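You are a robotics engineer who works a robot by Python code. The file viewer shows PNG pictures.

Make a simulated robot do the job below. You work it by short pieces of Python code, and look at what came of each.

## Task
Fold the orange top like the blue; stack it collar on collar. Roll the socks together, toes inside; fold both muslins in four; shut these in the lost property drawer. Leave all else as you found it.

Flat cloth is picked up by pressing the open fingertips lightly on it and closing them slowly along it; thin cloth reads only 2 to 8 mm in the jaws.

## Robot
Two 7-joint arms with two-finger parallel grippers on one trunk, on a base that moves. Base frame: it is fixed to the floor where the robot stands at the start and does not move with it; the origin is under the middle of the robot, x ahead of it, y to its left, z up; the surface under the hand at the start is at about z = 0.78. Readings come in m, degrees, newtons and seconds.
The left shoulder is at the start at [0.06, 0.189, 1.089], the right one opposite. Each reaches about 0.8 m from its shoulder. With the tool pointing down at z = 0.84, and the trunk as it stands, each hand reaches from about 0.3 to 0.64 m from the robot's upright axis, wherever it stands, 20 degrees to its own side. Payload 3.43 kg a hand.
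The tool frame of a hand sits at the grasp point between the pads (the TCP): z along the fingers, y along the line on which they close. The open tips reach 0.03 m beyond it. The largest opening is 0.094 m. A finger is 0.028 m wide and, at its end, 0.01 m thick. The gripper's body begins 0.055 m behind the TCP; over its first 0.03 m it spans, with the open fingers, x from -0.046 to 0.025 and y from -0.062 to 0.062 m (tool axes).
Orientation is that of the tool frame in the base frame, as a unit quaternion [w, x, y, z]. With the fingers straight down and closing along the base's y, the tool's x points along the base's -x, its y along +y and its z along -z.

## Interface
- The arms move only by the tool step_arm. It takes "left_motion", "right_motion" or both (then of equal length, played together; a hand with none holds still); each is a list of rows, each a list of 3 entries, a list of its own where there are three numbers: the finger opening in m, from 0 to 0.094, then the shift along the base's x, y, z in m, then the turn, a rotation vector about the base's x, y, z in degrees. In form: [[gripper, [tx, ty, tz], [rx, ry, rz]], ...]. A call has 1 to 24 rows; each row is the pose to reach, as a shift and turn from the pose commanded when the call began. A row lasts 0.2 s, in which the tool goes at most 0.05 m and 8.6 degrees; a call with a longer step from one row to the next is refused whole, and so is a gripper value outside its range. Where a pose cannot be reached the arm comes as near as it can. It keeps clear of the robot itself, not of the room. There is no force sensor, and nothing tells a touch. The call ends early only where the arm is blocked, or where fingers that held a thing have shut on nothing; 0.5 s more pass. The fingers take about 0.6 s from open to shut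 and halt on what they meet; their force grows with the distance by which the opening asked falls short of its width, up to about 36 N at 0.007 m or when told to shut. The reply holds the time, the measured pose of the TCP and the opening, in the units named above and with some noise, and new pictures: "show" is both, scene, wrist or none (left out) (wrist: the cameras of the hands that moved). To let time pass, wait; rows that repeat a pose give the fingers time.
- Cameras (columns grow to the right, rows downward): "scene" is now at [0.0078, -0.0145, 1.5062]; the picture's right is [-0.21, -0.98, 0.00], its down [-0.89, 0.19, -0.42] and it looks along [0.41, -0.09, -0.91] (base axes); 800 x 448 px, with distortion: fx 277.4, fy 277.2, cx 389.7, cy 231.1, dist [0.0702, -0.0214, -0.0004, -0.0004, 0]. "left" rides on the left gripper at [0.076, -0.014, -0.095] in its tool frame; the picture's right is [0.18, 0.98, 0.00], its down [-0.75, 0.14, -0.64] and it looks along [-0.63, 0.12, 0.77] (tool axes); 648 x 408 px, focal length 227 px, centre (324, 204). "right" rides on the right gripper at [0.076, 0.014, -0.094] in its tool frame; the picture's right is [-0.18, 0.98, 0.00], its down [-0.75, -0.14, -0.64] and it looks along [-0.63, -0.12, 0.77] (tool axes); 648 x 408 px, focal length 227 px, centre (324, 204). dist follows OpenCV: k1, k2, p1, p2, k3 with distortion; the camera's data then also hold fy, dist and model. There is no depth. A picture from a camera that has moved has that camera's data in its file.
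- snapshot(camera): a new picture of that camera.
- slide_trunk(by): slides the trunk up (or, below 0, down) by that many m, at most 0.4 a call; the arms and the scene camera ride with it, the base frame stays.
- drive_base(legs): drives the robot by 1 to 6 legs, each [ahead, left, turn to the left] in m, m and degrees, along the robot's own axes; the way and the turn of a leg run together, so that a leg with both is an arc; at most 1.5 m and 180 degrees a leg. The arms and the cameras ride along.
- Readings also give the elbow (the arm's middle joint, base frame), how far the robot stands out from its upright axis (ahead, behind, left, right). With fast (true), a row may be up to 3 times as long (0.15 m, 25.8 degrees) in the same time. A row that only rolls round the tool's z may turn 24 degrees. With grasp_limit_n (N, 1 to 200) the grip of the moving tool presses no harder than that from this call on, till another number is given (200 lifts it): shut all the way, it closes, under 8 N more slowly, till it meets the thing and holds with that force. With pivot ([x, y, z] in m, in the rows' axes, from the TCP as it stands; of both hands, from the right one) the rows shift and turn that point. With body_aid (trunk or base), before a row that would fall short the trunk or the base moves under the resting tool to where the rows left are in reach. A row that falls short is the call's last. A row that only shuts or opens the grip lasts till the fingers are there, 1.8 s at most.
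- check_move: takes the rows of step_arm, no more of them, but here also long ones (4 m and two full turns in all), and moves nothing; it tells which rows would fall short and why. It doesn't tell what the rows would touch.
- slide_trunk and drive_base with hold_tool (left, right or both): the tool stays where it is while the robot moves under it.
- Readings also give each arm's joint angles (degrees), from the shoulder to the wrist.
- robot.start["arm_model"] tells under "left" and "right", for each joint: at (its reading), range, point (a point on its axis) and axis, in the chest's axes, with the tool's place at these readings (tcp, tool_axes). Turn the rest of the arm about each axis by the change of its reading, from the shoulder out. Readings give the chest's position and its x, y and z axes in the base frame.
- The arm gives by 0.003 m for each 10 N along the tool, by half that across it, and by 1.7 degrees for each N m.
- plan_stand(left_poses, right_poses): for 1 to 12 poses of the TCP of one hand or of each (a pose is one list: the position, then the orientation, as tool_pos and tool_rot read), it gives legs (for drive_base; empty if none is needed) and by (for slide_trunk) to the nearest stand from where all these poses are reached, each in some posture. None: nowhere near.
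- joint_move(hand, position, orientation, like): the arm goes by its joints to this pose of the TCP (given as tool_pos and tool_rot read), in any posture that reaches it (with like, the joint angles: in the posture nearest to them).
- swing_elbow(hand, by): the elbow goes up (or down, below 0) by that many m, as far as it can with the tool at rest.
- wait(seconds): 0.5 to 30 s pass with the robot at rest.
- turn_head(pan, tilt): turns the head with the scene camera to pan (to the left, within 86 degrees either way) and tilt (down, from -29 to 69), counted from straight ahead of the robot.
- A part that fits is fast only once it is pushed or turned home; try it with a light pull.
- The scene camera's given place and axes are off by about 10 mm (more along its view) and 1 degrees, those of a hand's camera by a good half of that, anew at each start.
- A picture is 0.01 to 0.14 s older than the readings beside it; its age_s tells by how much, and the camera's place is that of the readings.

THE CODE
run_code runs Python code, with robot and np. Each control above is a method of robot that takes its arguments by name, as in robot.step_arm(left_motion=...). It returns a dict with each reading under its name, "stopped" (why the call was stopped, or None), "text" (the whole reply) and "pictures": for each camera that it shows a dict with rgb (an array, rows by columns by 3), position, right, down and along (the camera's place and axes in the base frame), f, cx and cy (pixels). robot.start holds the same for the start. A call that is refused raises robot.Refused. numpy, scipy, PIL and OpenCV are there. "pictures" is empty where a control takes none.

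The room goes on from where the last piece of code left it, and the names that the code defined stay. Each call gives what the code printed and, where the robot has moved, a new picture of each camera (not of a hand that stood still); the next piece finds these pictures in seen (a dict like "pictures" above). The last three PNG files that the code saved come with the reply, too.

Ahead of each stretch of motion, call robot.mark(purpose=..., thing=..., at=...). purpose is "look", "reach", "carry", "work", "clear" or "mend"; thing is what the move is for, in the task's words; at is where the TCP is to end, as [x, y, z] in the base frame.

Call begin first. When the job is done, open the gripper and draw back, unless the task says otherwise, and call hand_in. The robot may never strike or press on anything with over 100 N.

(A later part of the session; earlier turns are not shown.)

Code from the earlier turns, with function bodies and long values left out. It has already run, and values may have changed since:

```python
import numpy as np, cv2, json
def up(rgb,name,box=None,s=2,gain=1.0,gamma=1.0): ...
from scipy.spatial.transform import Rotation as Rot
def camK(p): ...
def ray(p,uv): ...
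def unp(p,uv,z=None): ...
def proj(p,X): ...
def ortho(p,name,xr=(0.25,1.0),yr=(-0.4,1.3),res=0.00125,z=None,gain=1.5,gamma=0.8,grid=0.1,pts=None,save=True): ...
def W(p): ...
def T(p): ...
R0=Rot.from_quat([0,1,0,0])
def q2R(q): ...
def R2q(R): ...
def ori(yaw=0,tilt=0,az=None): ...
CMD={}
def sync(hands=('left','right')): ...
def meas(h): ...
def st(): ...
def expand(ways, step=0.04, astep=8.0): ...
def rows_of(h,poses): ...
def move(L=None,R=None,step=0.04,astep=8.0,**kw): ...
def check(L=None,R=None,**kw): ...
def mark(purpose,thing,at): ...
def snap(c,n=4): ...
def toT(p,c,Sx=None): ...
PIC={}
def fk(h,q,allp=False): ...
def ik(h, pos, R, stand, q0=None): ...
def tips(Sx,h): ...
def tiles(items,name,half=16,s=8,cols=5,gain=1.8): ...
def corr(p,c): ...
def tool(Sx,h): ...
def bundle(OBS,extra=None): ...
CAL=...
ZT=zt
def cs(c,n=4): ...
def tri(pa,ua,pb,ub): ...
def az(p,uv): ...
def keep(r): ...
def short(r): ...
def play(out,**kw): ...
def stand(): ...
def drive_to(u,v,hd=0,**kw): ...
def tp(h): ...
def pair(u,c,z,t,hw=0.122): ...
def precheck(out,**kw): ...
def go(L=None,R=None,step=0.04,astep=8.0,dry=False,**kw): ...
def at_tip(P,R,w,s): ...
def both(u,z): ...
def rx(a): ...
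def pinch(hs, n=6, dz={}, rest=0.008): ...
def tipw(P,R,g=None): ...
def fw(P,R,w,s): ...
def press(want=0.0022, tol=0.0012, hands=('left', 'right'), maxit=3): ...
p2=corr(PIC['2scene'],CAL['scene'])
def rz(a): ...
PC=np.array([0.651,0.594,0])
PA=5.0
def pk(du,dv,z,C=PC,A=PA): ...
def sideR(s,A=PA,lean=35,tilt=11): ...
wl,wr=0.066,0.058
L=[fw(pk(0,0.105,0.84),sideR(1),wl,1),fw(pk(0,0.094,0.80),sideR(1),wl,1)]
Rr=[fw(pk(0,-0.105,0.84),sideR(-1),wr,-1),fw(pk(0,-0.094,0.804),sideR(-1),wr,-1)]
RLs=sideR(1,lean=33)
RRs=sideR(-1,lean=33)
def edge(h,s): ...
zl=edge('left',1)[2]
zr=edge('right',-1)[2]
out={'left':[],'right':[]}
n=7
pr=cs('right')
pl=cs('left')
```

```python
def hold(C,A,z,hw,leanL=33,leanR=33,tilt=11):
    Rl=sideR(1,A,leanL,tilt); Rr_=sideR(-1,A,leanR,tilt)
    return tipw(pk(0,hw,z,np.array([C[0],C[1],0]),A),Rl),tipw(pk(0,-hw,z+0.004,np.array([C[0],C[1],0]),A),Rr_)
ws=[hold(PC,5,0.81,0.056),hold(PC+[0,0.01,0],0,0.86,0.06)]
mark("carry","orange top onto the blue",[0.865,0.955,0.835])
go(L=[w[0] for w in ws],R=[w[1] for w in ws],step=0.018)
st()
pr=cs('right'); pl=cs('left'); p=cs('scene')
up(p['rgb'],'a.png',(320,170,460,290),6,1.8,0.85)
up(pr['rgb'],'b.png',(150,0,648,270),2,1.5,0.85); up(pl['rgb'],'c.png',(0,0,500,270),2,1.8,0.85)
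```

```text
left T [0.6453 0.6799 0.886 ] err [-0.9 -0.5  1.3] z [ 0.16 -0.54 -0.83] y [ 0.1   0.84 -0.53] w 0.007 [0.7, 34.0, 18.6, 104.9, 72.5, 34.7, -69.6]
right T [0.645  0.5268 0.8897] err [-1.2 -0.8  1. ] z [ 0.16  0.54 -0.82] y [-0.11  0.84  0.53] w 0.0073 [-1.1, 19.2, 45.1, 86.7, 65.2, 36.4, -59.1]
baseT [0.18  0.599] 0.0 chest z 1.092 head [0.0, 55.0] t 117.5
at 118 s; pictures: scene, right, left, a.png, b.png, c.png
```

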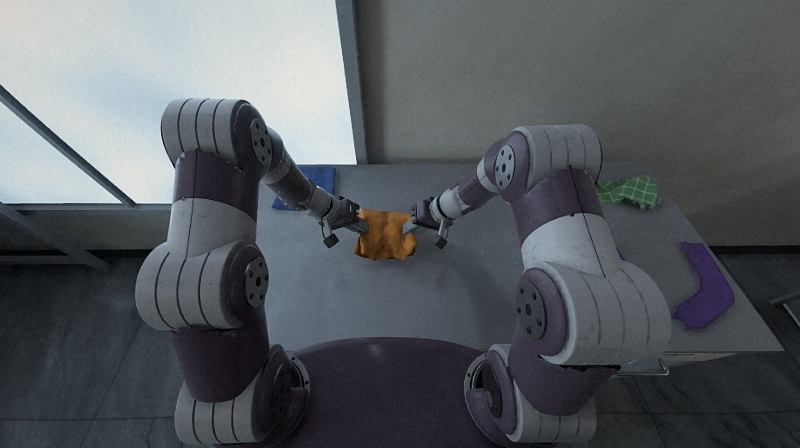

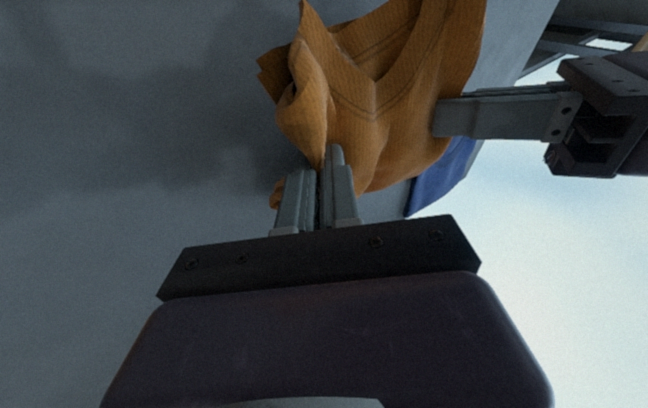

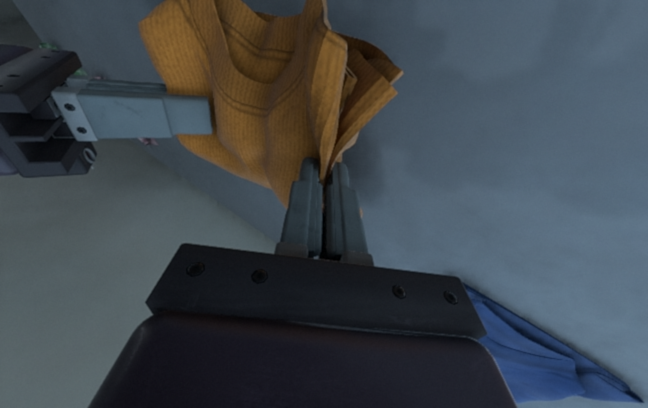

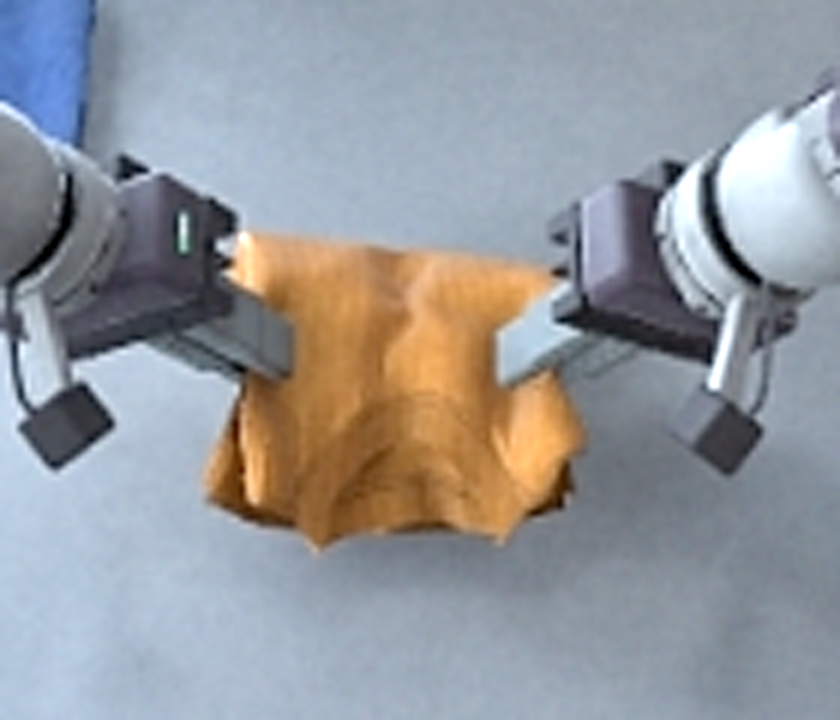

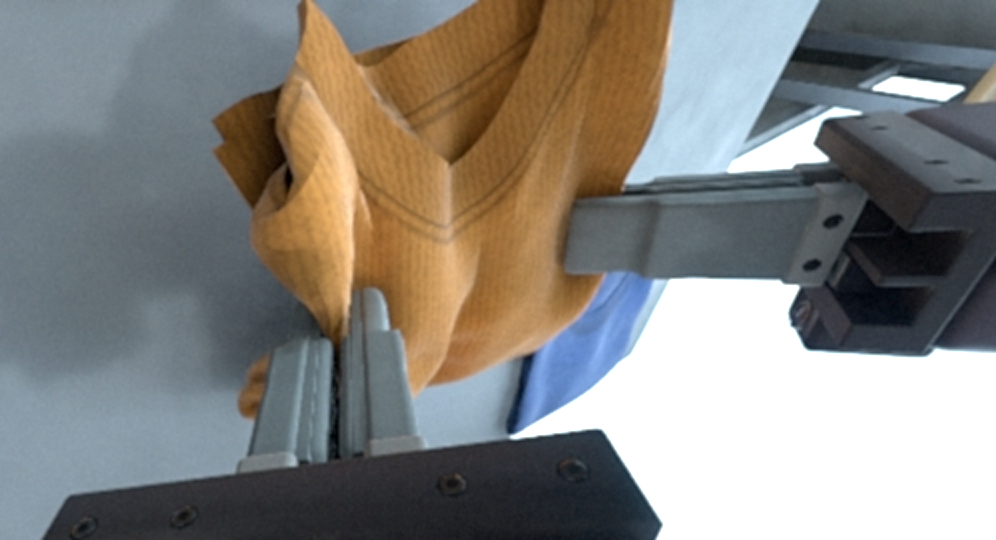

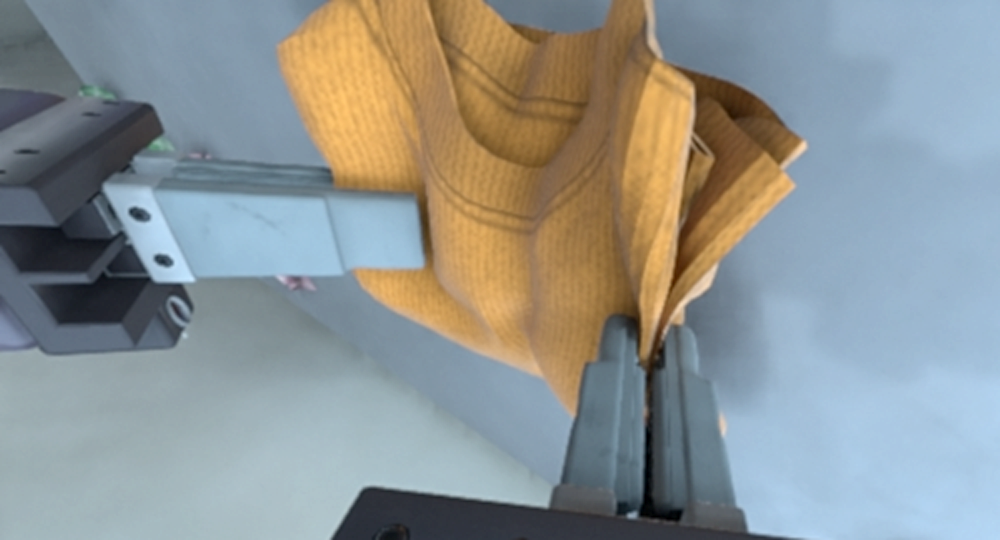

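```python
print('fold right corner',tri(pr,(271,196),p,(412.5,215.5)))
print('hem left corner',tri(pl,(403,73),p,(320+208/6,170+500/6)), tri(pl,(397,92),p,(320+208/6,170+490/6)))
print('hem right corner',tri(pr,(256.5,61),p,(320+572/6,170+500/6)))
print('collar tip R',tri(pr,(301,0),p,(320+503/6,170+543/6)))
print('fold left corner',tri(pl,(362,212),p,(320+243/6,170+233/6)))
up(p['rgb'],'a.png',(340,195,430,270),10,1.8,0.85)
```

```text
fold right corner (array([0.76211931, 0.51955552, 0.76769359]), np.float64(0.018291366624009986))
hem left corner (array([0.58469544, 0.68881416, 0.84047183]), np.float64(0.0028236547640257455)) (array([0.59308601, 0.68896717, 0.83772138]), np.float64(0.00018048730066845905))
hem right corner (array([0.58565065, 0.52210529, 0.84431457]), np.float64(0.004346017680204333))
collar tip R (array([0.56719531, 0.55418116, 0.8378982 ]), np.float64(0.004909474283887301))
fold left corner (array([0.78505427, 0.68135622, 0.77096188]), np.float64(0.02628142831134467))
at 118 s; pictures: a.png
```

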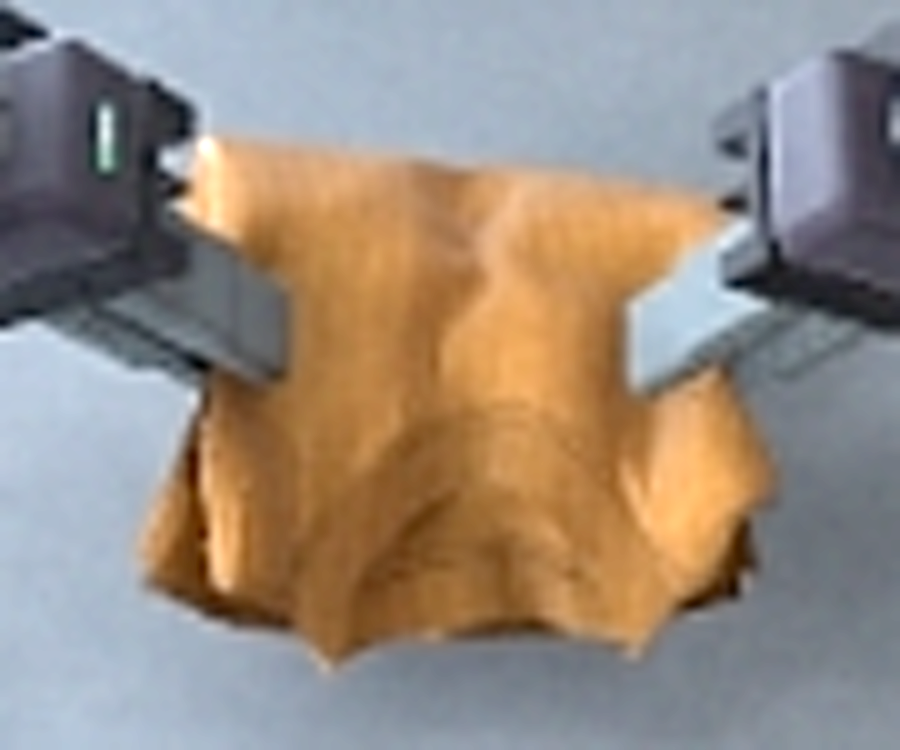

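```python
w=hold([0.655,0.63],0,0.905,0.061,31,33,19)
go(L=[w[0]],R=[w[1]],step=0.025)
drive_to(0.305,0.685)
st()
ws=[hold([0.885,0.88],0,0.905,0.061,31,33,19)]
ws2=[hold([0.885,0.88],0,0.875,0.061,31,33,17),hold([0.876,0.88],0,0.84,0.061,31,33,14),hold([0.872,0.88],0,0.812,0.061,31,33,12)]
if go(L=[w[0] for w in ws+ws2],R=[w[1] for w in ws+ws2],dry=True):
    go(L=[w[0] for w in ws],R=[w[1] for w in ws],step=0.03)
    st()
    pr=cs('right'); pl=cs('left'); p=cs('scene')
    up(p['rgb'],'a.png',(220,140,400,290),5,1.5,0.85)
    up(pr['rgb'],'b.png',(150,0,648,270),2,1.5,0.85); up(pl['rgb'],'c.png',(0,0,500,270),2,1.8,0.85)
```

```text
left T [0.7703 0.794  0.9301] err [0. 0. 0.] z [ 0.28 -0.51 -0.81] y [ 0.17  0.86 -0.49] w 0.007 [4.1, 23.9, 20.7, 110.1, 76.7, 33.1, -78.7]
right T [0.7712 0.6396 0.9335] err [0. 0. 0.] z [ 0.27  0.54 -0.79] y [-0.18  0.84  0.51] w 0.0073 [-5.2, 8.6, 48.7, 90.1, 73.2, 32.7, -64.8]
baseT [0.301 0.685] 0.0 chest z 1.0928 head [0.0, 55.0] t 121.4
ok
left T [0.8772 0.9566 0.9286] err [ 0.5  0.1 -0.7] z [ 0.28 -0.52 -0.81] y [ 0.17  0.86 -0.49] w 0.007 [22.5, 48.9, 6.6, 78.3, 47.4, 52.6, -59.7]
right T [0.8782 0.8034 0.932 ] err [ 1.4  0.7 -0.8] z [ 0.27  0.54 -0.79] y [-0.18  0.84  0.51] w 0.0073 [-23.1, 42.8, 22.4, 65.1, 52.5, 29.9, -24.9]
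baseT [0.301 0.685] 0.0 chest z 1.0925 head [0.0, 55.0] t 124.0
at 124 s; pictures: scene, right, left, a.png, b.png, c.png
```

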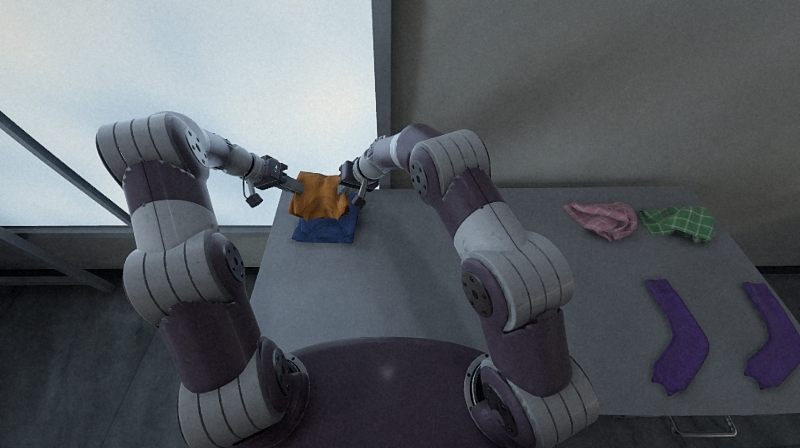

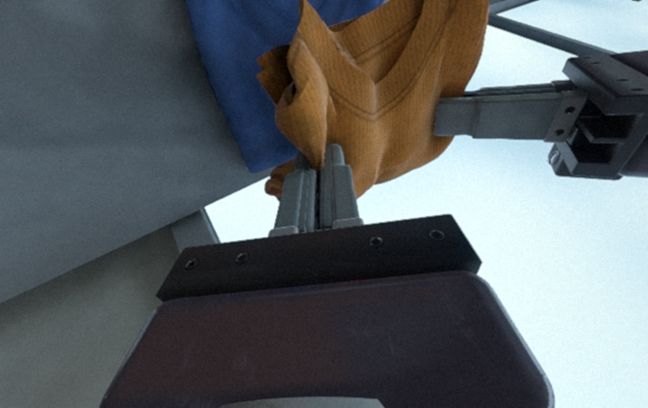

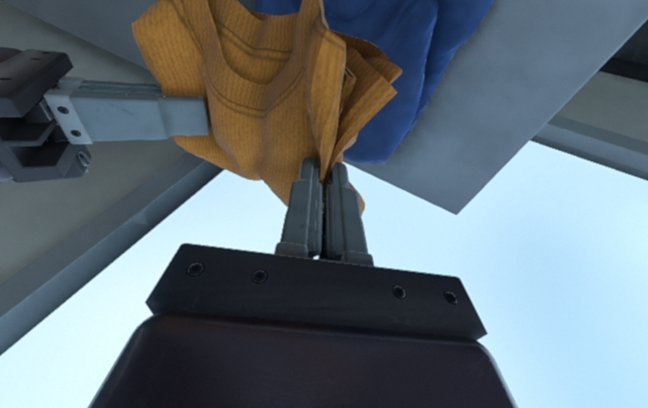

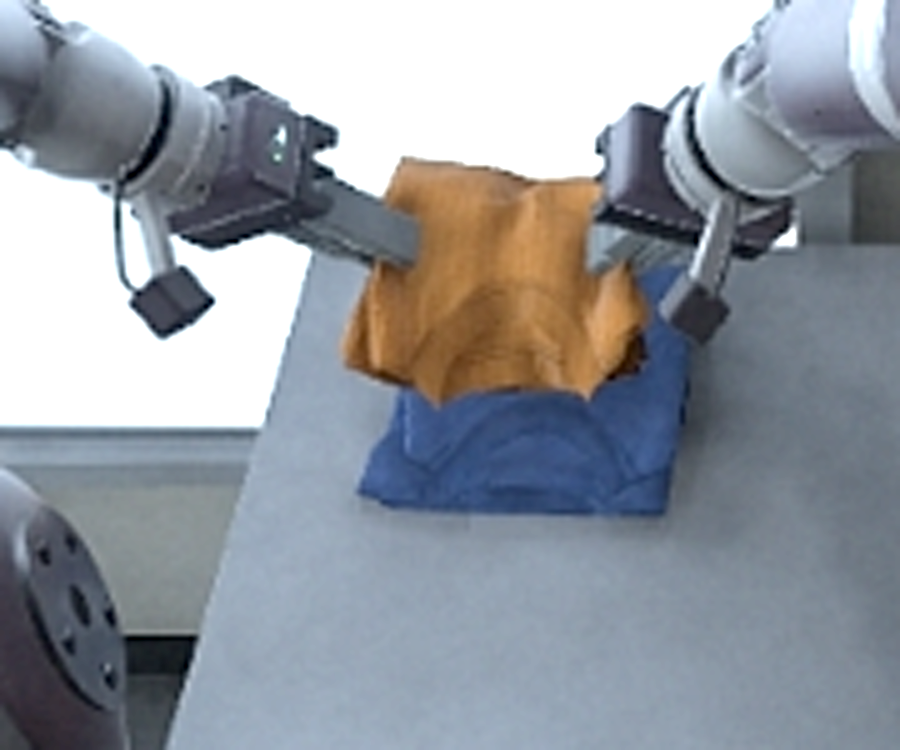

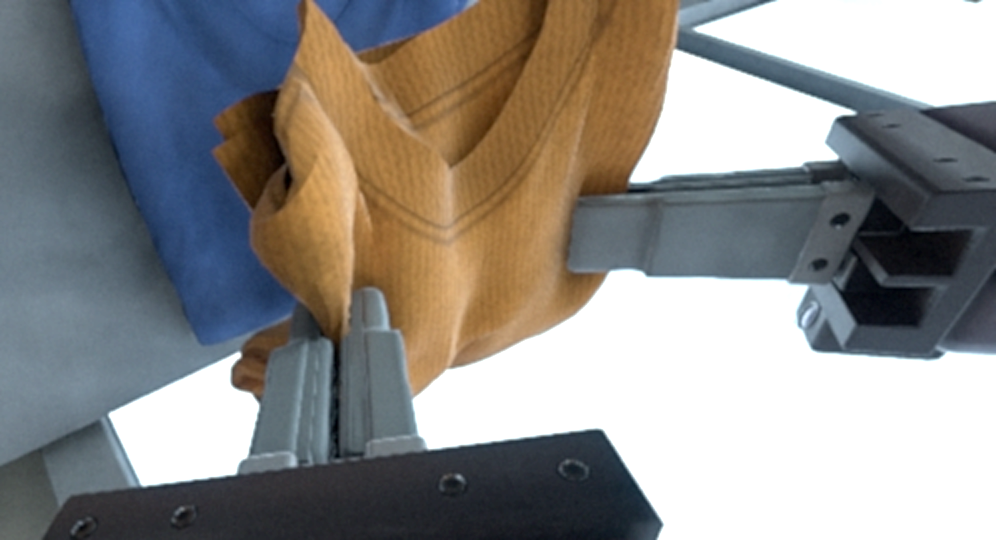

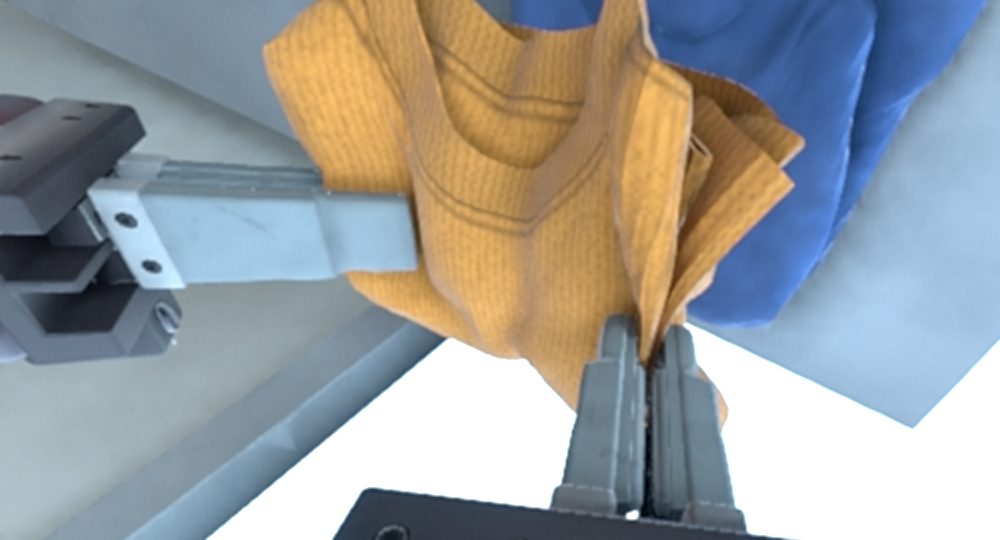

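```python
ws2=[hold([0.884,0.88],0,0.87,0.061,31,33,18),hold([0.875,0.88],0,0.835,0.061,31,34,15),hold([0.870,0.88],0,0.808,0.061,31,36,12)]
go(L=[w[0] for w in ws2],R=[w[1] for w in ws2],step=0.014)
st()
pr=cs('right'); pl=cs('left'); p=cs('scene')
ortho(p,'a.png',xr=(0.72,1.05),yr=(0.72,1.05),res=0.0005,gain=1.5,z=ZT+0.03,grid=0.05)
up(pr['rgb'],'b.png',(150,0,648,270),2,1.5,0.85); up(pl['rgb'],'c.png',(0,0,500,270),2,1.8,0.85)
```

```text
left T [0.8649 0.9566 0.8368] err [0.3 0.1 3.6] z [ 0.19 -0.52 -0.84] y [ 0.11  0.86 -0.5 ] w 0.0073 [22.2, 60.8, 8.4, 71.1, 44.8, 51.1, -58.0]
right T [0.8672 0.8013 0.8418] err [ 2.2 -0.   6.1] z [ 0.17  0.6  -0.78] y [-0.13  0.8   0.58] w 0.0078 [-21.4, 54.3, 26.4, 56.2, 62.4, 33.7, -33.6]
baseT [0.301 0.685] 0.0 chest z 1.093 head [0.0, 55.0] t 126.3
at 127 s; pictures: scene, right, left, a.png, b.png, c.png
```

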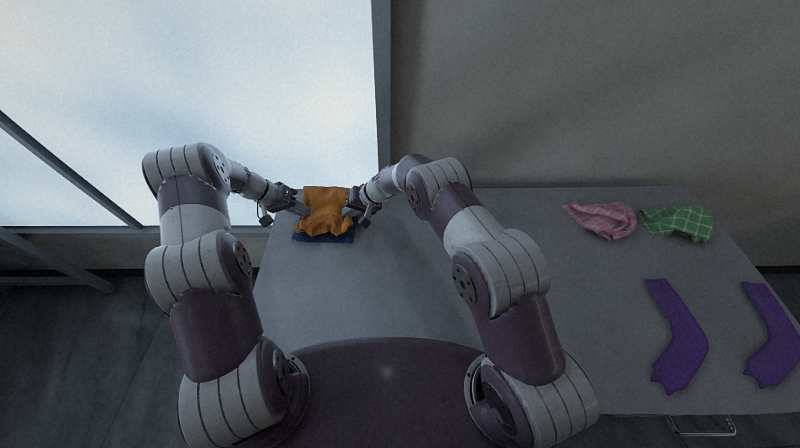

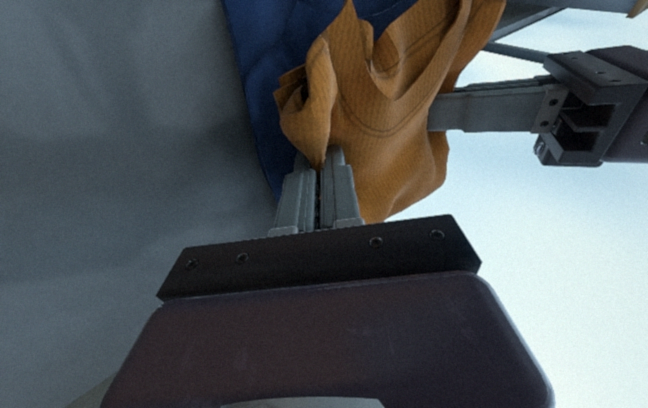

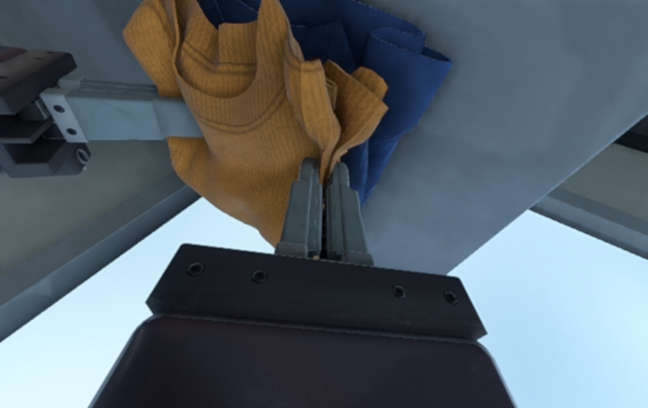

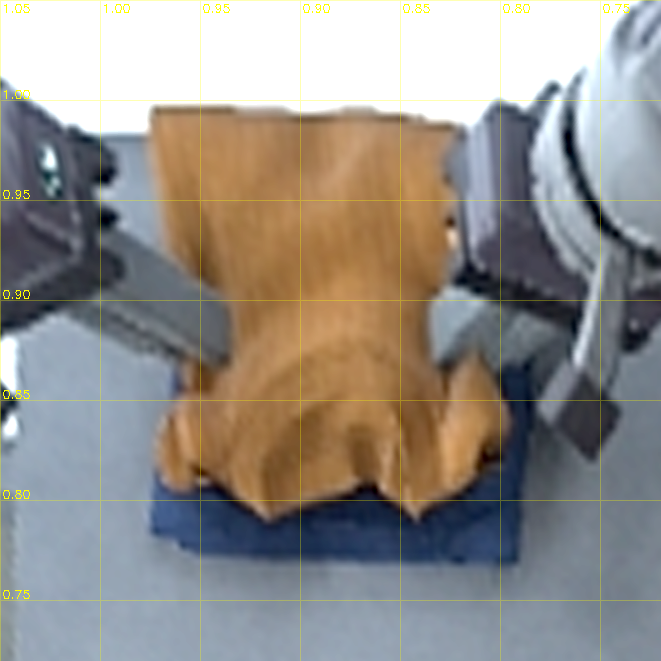

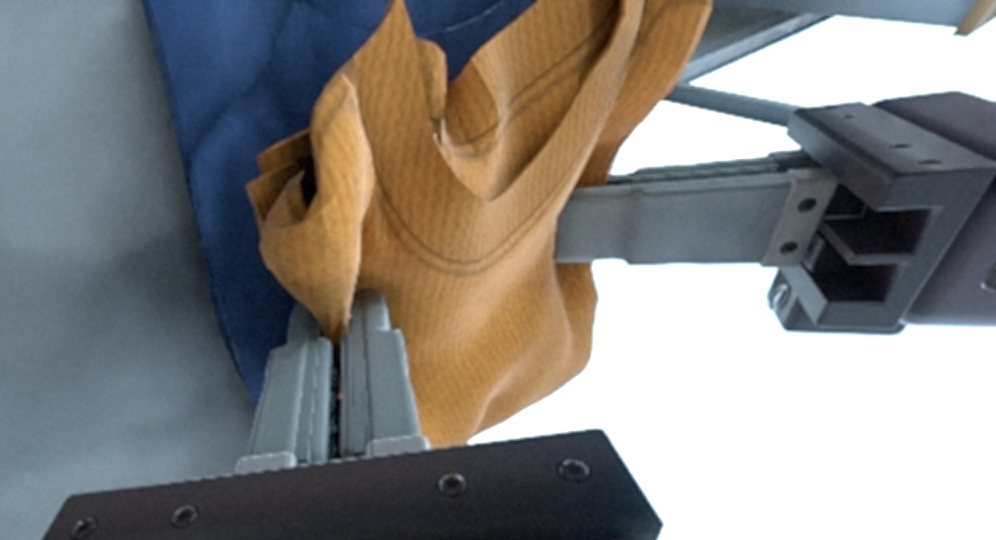

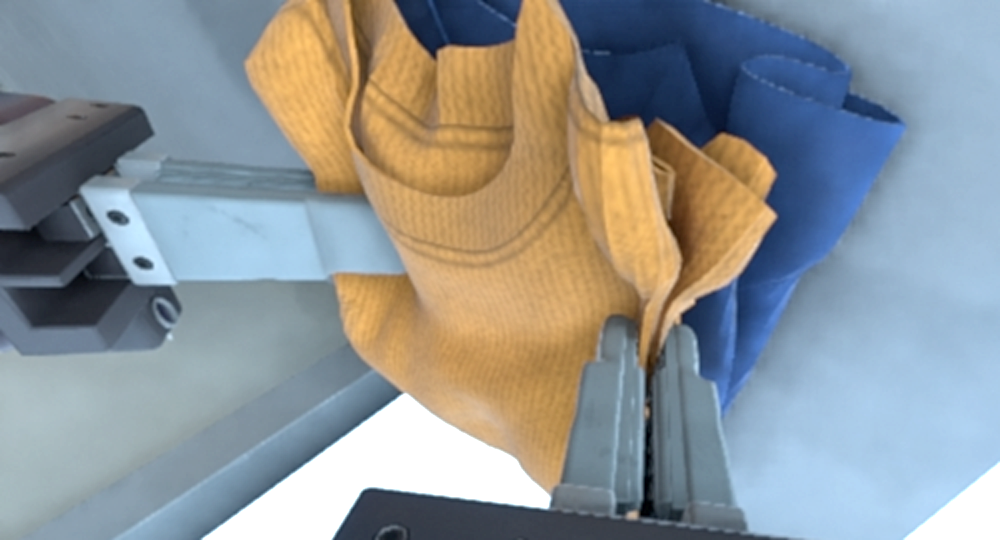

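```python
RLs=sideR(1,0,31,12); RRs=sideR(-1,0,36,12)
L=[fw([0.870,0.944,0.812],RLs,0.05,1),fw([0.870,0.99,0.815],RLs,0.055,1),fw([0.85,1.0,0.88],sideR(1,0,20,14),0.055,1),([0.72,0.97,0.93],ori(0,5),0.06)]
Rr=[fw([0.870,0.816,0.818],RRs,0.05,-1),fw([0.870,0.77,0.821],RRs,0.055,-1),fw([0.85,0.75,0.88],sideR(-1,0,25,12),0.055,-1),([0.70,0.58,0.93],ori(0,0),0.06)]
mark("clear","orange top",L[-1][0])
go(L=L,R=Rr,step=[0.008,0.015,0.035,0.045])
st()
pr=cs('right'); pl=cs('left'); p=cs('scene',8)
ortho(p,'a.png',xr=(0.72,1.05),yr=(0.72,1.05),res=0.0005,gain=1.5,z=ZT+0.05,grid=0.05)
up(p['rgb'],'b.png',(270,160,390,260),8,1.6,0.85); up(pl['rgb'],'c.png',(100,100,400,300),4,1.6,0.85)
```

```text
left T [0.7192 0.9696 0.9303] err [-0.8 -0.4  0.3] z [ 0.09 -0.   -1.  ] y [ 0.  1. -0.] w 0.0591 [15.9, 21.3, 14.7, 112.8, 3.2, 26.4, -18.6]
right T [0.7003 0.5795 0.9297] err [ 0.3 -0.5 -0.3] z [-0.  0. -1.] y [0. 1. 0.] w 0.0591 [-13.8, 14.6, 25.9, 107.0, 0.4, 32.4, 13.4]
baseT [0.301 0.685] 0.0 chest z 1.0925 head [0.0, 55.0] t 130.6
at 131 s; pictures: scene, right, left, a.png, b.png, c.png
```

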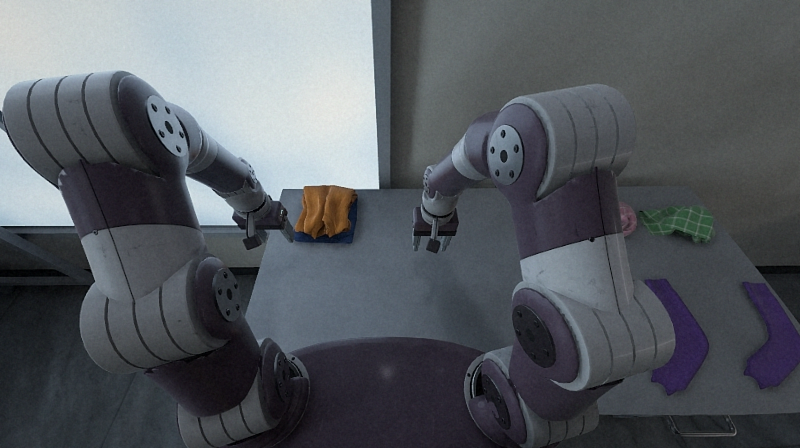

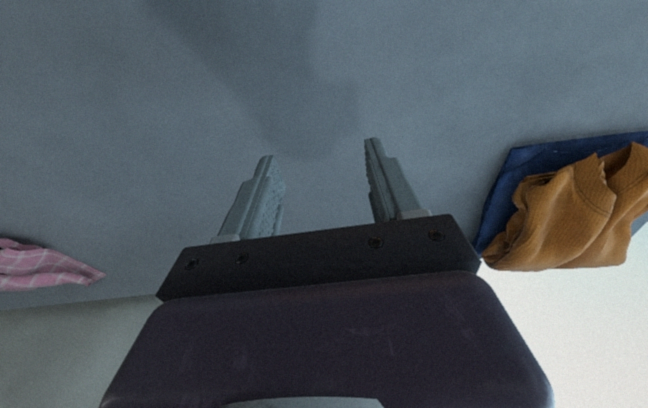

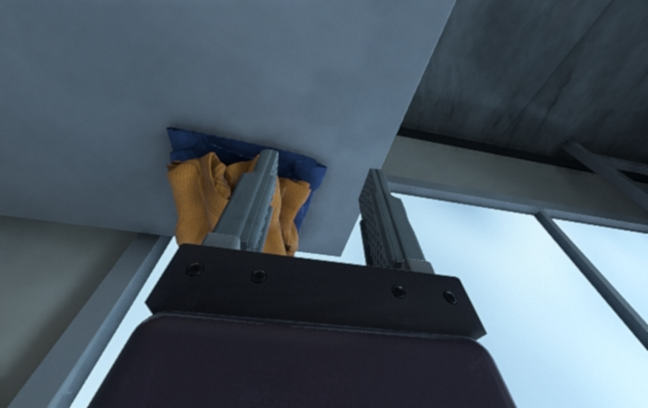

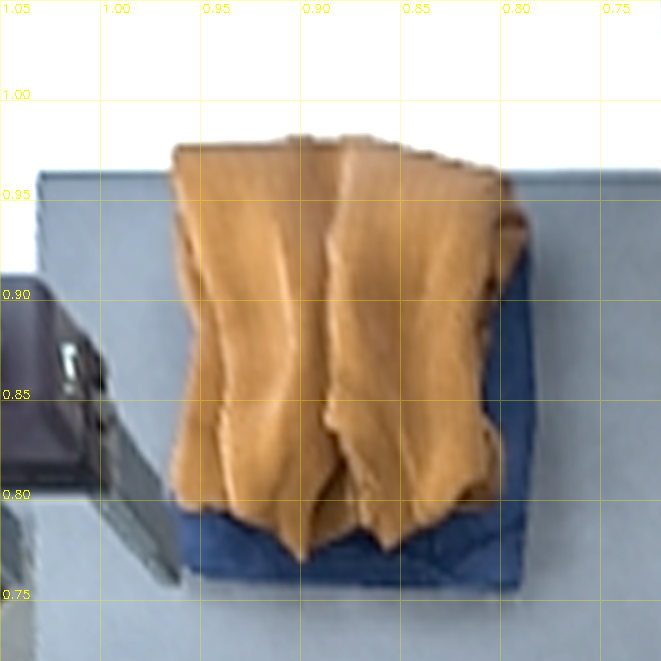

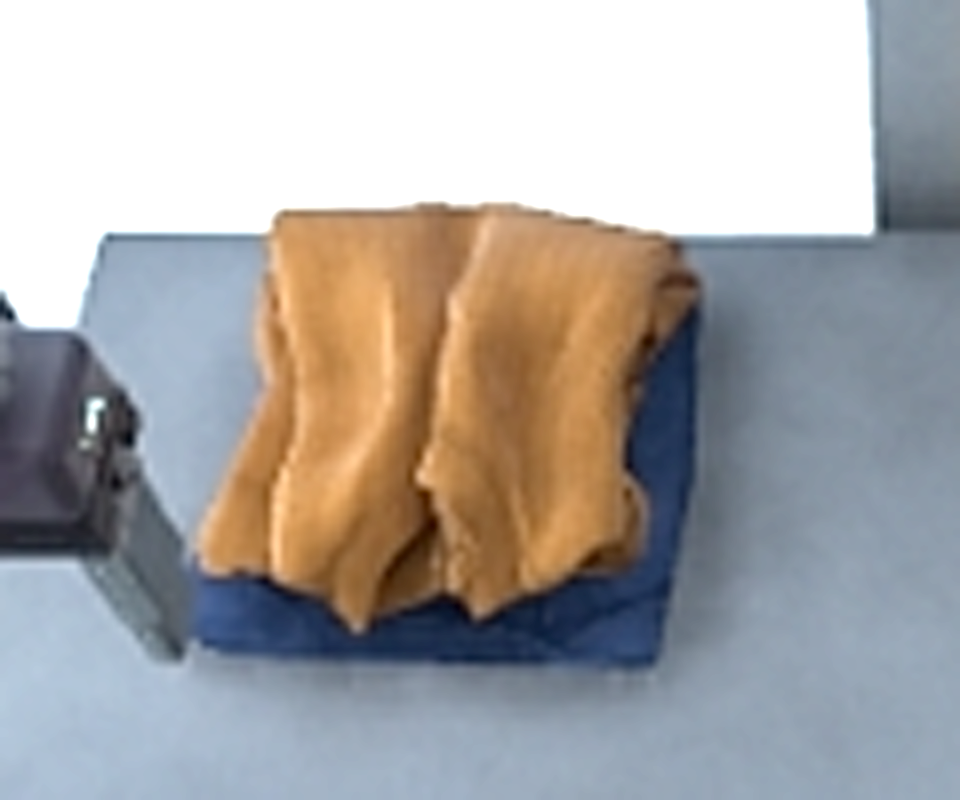

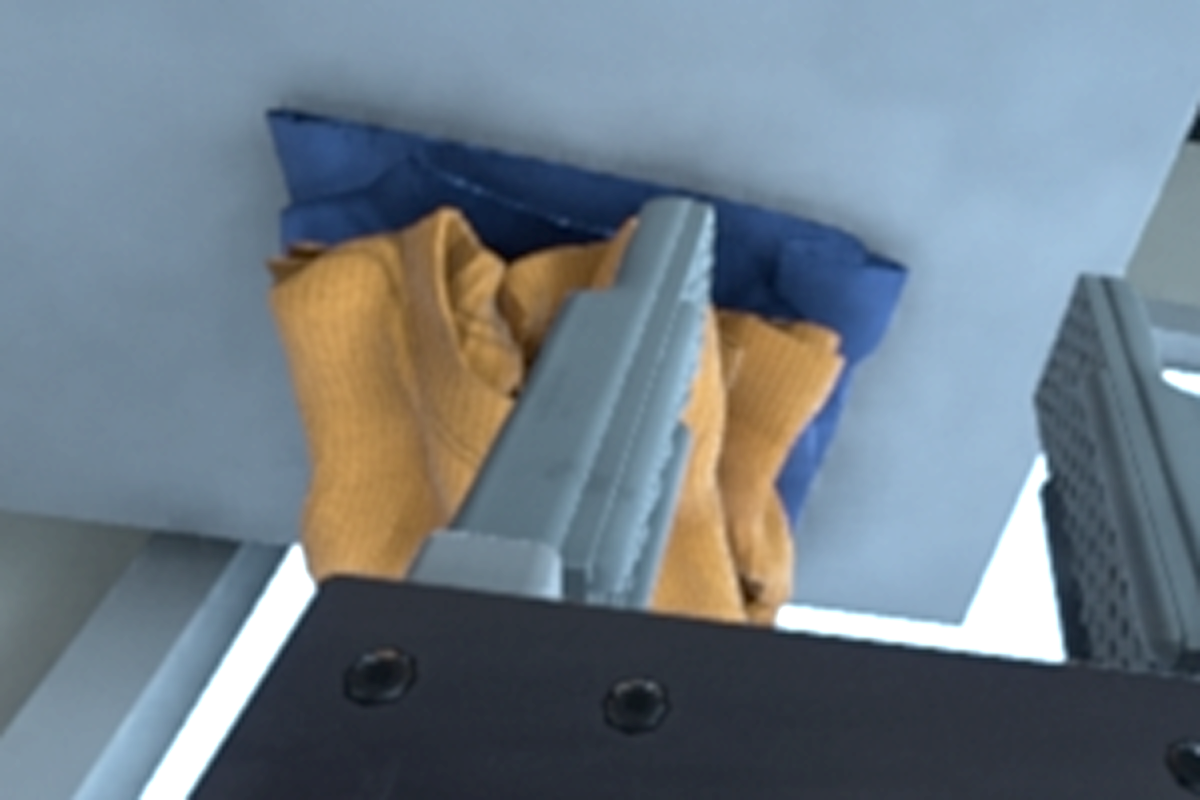

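```python
pr=cs('right',8)
up(pr['rgb'],'a.png',(460,110,648,290),6,1.6,0.85)
print(tri(pr,(596,153),p,(330,237.3)),tri(pr,(635,142),p,(314.6,238.5)),tri(pr,(614,212),p,(323,218.8)))
print(tri(pl,(100+450/4,100+208/4),p,(330,237.3)),tri(pl,(100+843/4,100+345/4),p,(270+198/8,160+562/8)))
print(tri(pr,(627,263),p,(270+275/8,160+212/8)))
```

```text
(array([0.7806801 , 0.85629235, 0.81813367]), np.float64(0.0035907860952502837)) (array([0.78317419, 0.90457633, 0.80631086]), np.float64(0.0020598862227146106)) (array([0.83166659, 0.87529335, 0.85014586]), np.float64(0.014738470144468791))
(array([0.78327181, 0.85803641, 0.81094651]), np.float64(0.00015870492471394603)) (array([0.81325063, 0.96949851, 0.80549287]), np.float64(0.0014731364528092518))
(array([0.94792017, 0.95131092, 0.85203823]), np.float64(0.0022944575902634906))
at 131 s; pictures: a.png
```

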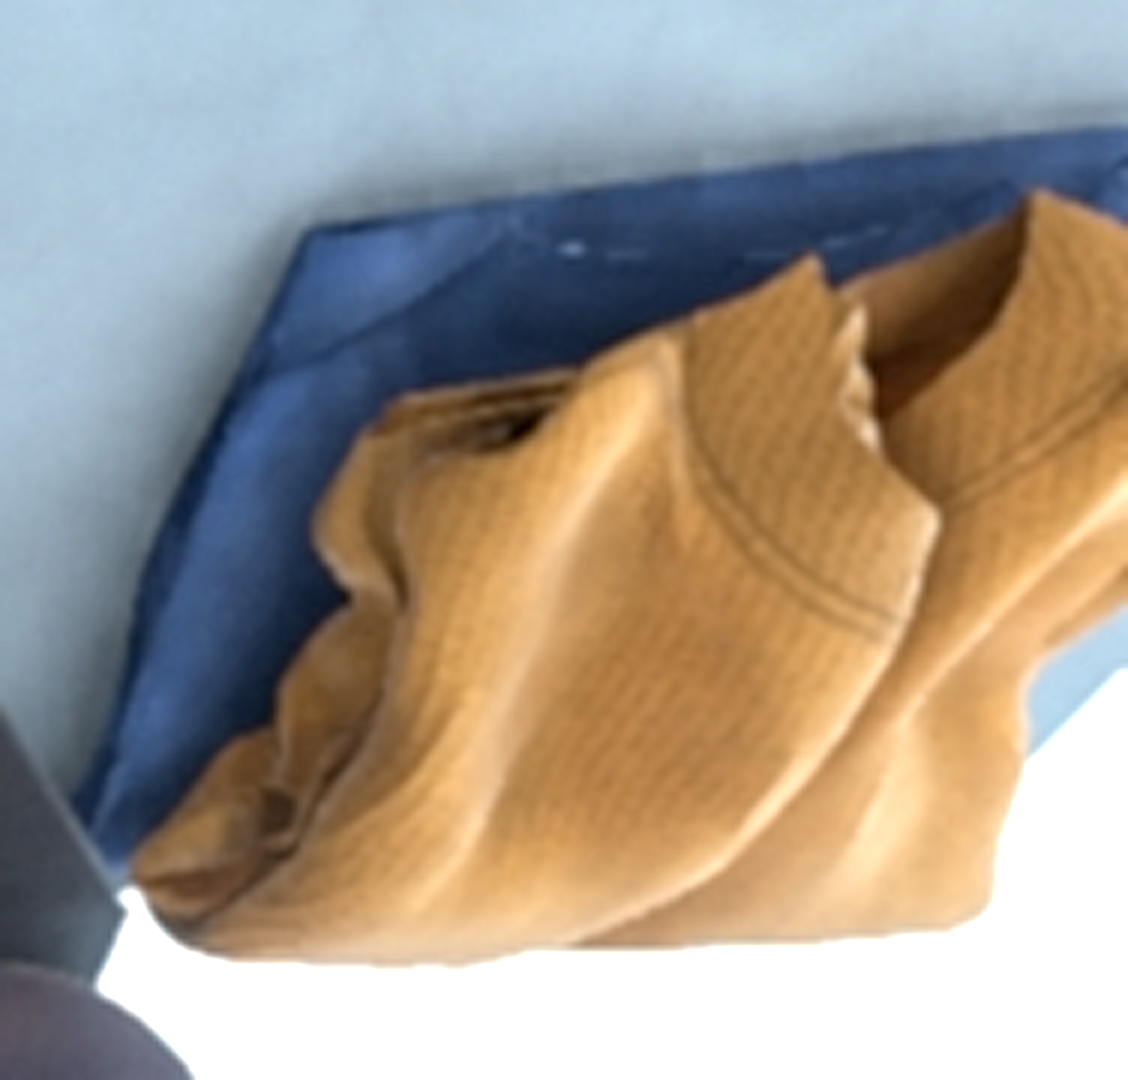

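```python
mark("work","orange top (smooth it flat on the blue)",[0.835,0.88,0.848])
go(L=[([0.83,0.88,0.91],ori(0,0),0.04),([0.83,0.88,0.846],None,0.04)],step=[0.04,0.018])
st()
out={'left':[[np.array([0.83,0.88,0.846+0.0001*j]),ori(0,0),0.04+0.054*j/6] for j in range(1,7)]}
out['left'].append(list(out['left'][-1]))
play(out)
mark("clear","orange top",[0.74,0.96,0.93])
go(L=[([0.83,0.88,0.90],),([0.72,0.98,0.93],)],step=[0.02,0.04])
st()
pr=cs('right'); pl=cs('left'); p=cs('scene',8)
ortho(p,'a.png',xr=(0.72,1.05),yr=(0.72,1.05),res=0.0005,gain=1.5,z=ZT+0.05,grid=0.05)
up(pr['rgb'],'b.png',(460,110,648,290),5,1.6,0.85); up(pl['rgb'],'c.png',(100,100,400,300),4,1.6,0.85)
```

```text
left T [0.8292 0.8793 0.8472] err [-0.8 -0.7  1.2] z [-0. -0. -1.] y [-0.  1. -0.] w 0.0402 [0.7, 48.6, 10.8, 83.8, 0.1, 36.8, -0.5]
right T [0.6999 0.5795 0.9302] err [-0.1 -0.5  0.2] z [ 0.  0. -1.] y [0. 1. 0.] w 0.0591 [-13.8, 14.4, 25.9, 107.1, 0.3, 32.4, 13.5]
baseT [0.301 0.685] 0.0 chest z 1.0926 head [0.0, 55.0] t 132.6
left T [0.7194 0.9791 0.9302] err [-0.6 -0.9  0.2] z [ 0. -0. -1.] y [-0.  1. -0.] w 0.0937 [16.5, 23.4, 15.0, 107.8, 0.2, 33.6, -16.4]
right T [0.6999 0.5799 0.9302] err [-0.1 -0.1  0.2] z [-0.  0. -1.] y [0. 1. 0.] w 0.0591 [-13.8, 14.6, 25.8, 106.9, 0.4, 32.5, 13.4]
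baseT [0.301 0.685] 0.0 chest z 1.0927 head [0.0, 55.0] t 136.4
at 136 s; pictures: scene, left, a.png, b.png, c.png
```

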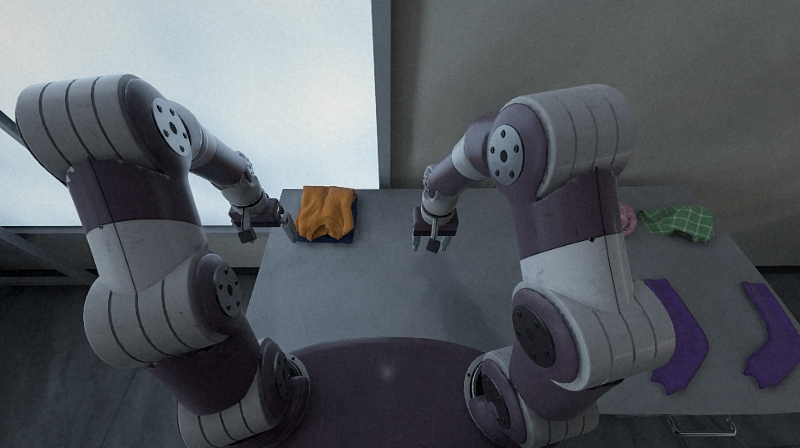

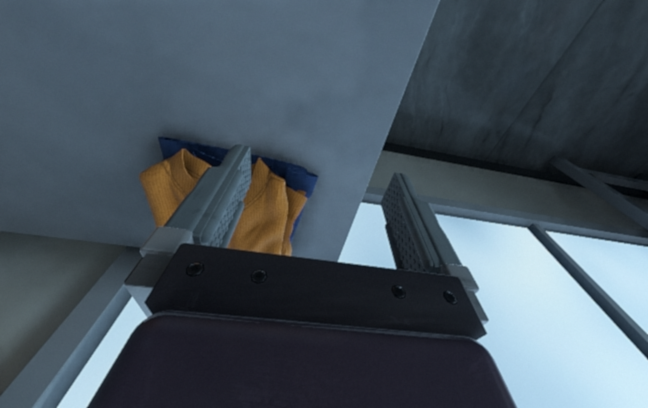

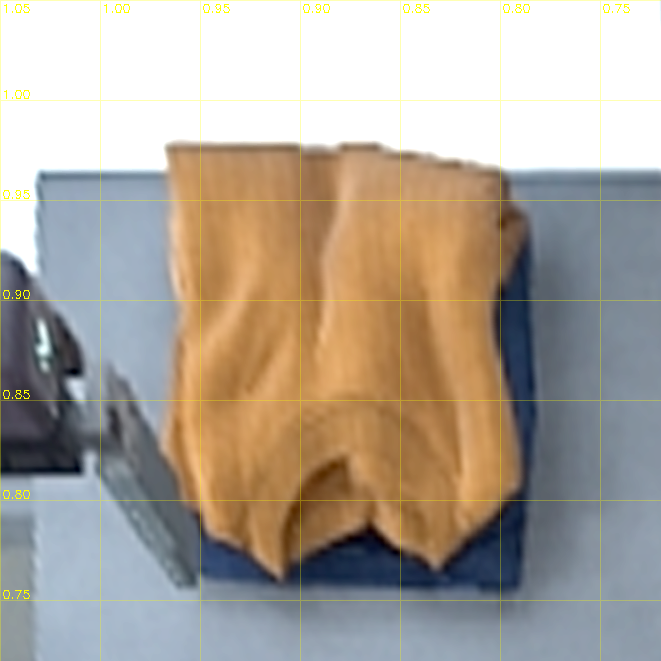

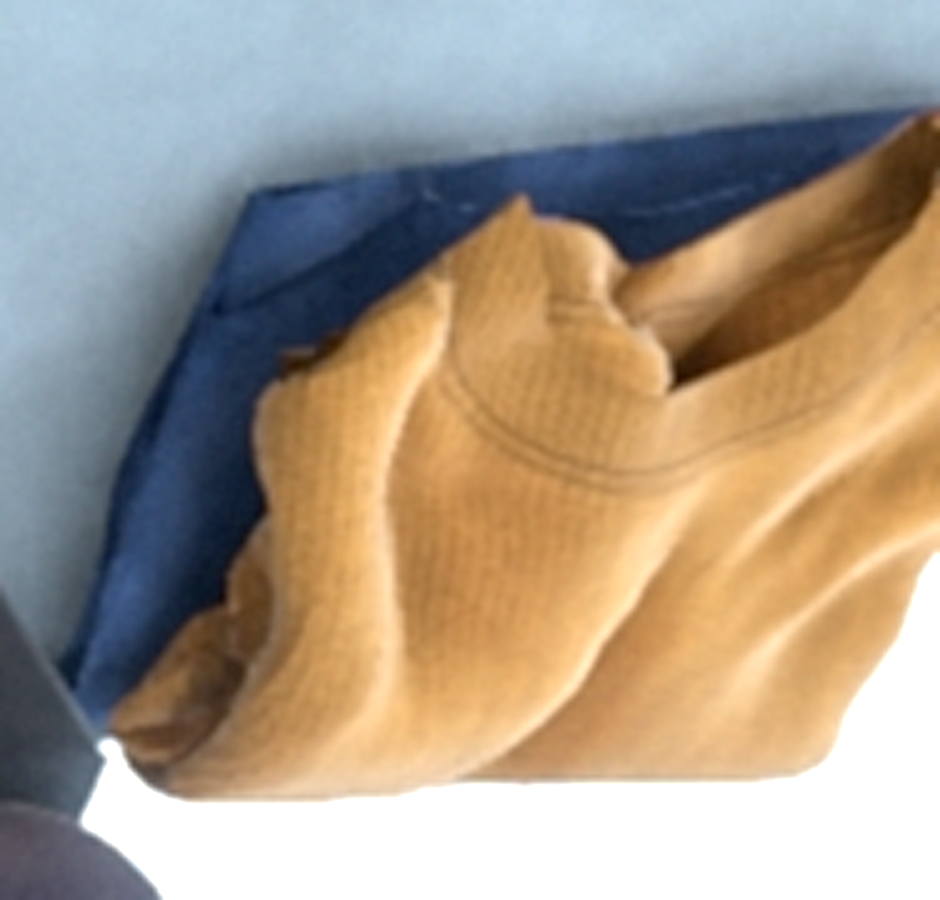

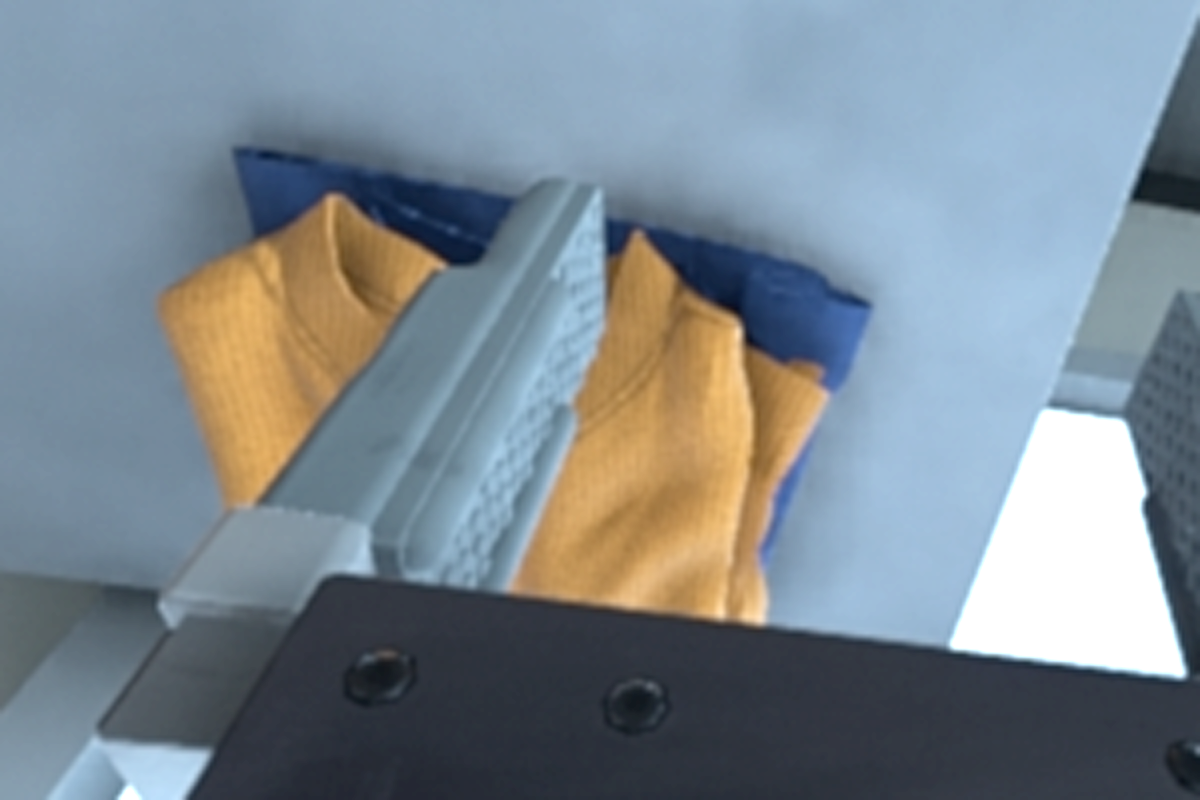

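```python
p0=corr(PIC['0scene'],CAL['scene']); r0=corr(PIC['0right'],CAL['right']); l0=corr(PIC['0left'],CAL['left'])
print('right leg foot',unp(r0,(277,68),0.0),unp(p0,(437,268),0.0))
print('handle ends',tri(r0,(338,95),p0,(410,244)),tri(r0,(448,86),p0,(365,249)))
print('drawer front bottom left corner',tri(r0,(548,95),p0,(318,249)))
ortho(p,'a.png',xr=(0.3,1.05),yr=(-0.4,0.3),res=0.0008,gain=1.7,z=ZT+0.005,grid=0.05)
ortho(p0,'b.png',xr=(0.3,1.05),yr=(-0.4,0.3),res=0.0008,gain=1.7,z=ZT+0.005,grid=0.05)
up(l0['rgb'],'c.png',(0,0,260,340),4,1.8,0.8)
```

```text
right leg foot [ 0.38536396 -0.32371164  0.        ] [ 0.41320072 -0.3392635   0.        ]
handle ends (array([ 0.32215251, -0.12419871,  0.67762123]), np.float64(0.007812933926769804)) (array([0.32845696, 0.01713391, 0.66555786]), np.float64(0.0056755088146183885))
drawer front bottom left corner (array([0.35851733, 0.16890557, 0.64298155]), np.float64(0.0073422077845404585))
at 136 s; pictures: a.png, b.png, c.png
```

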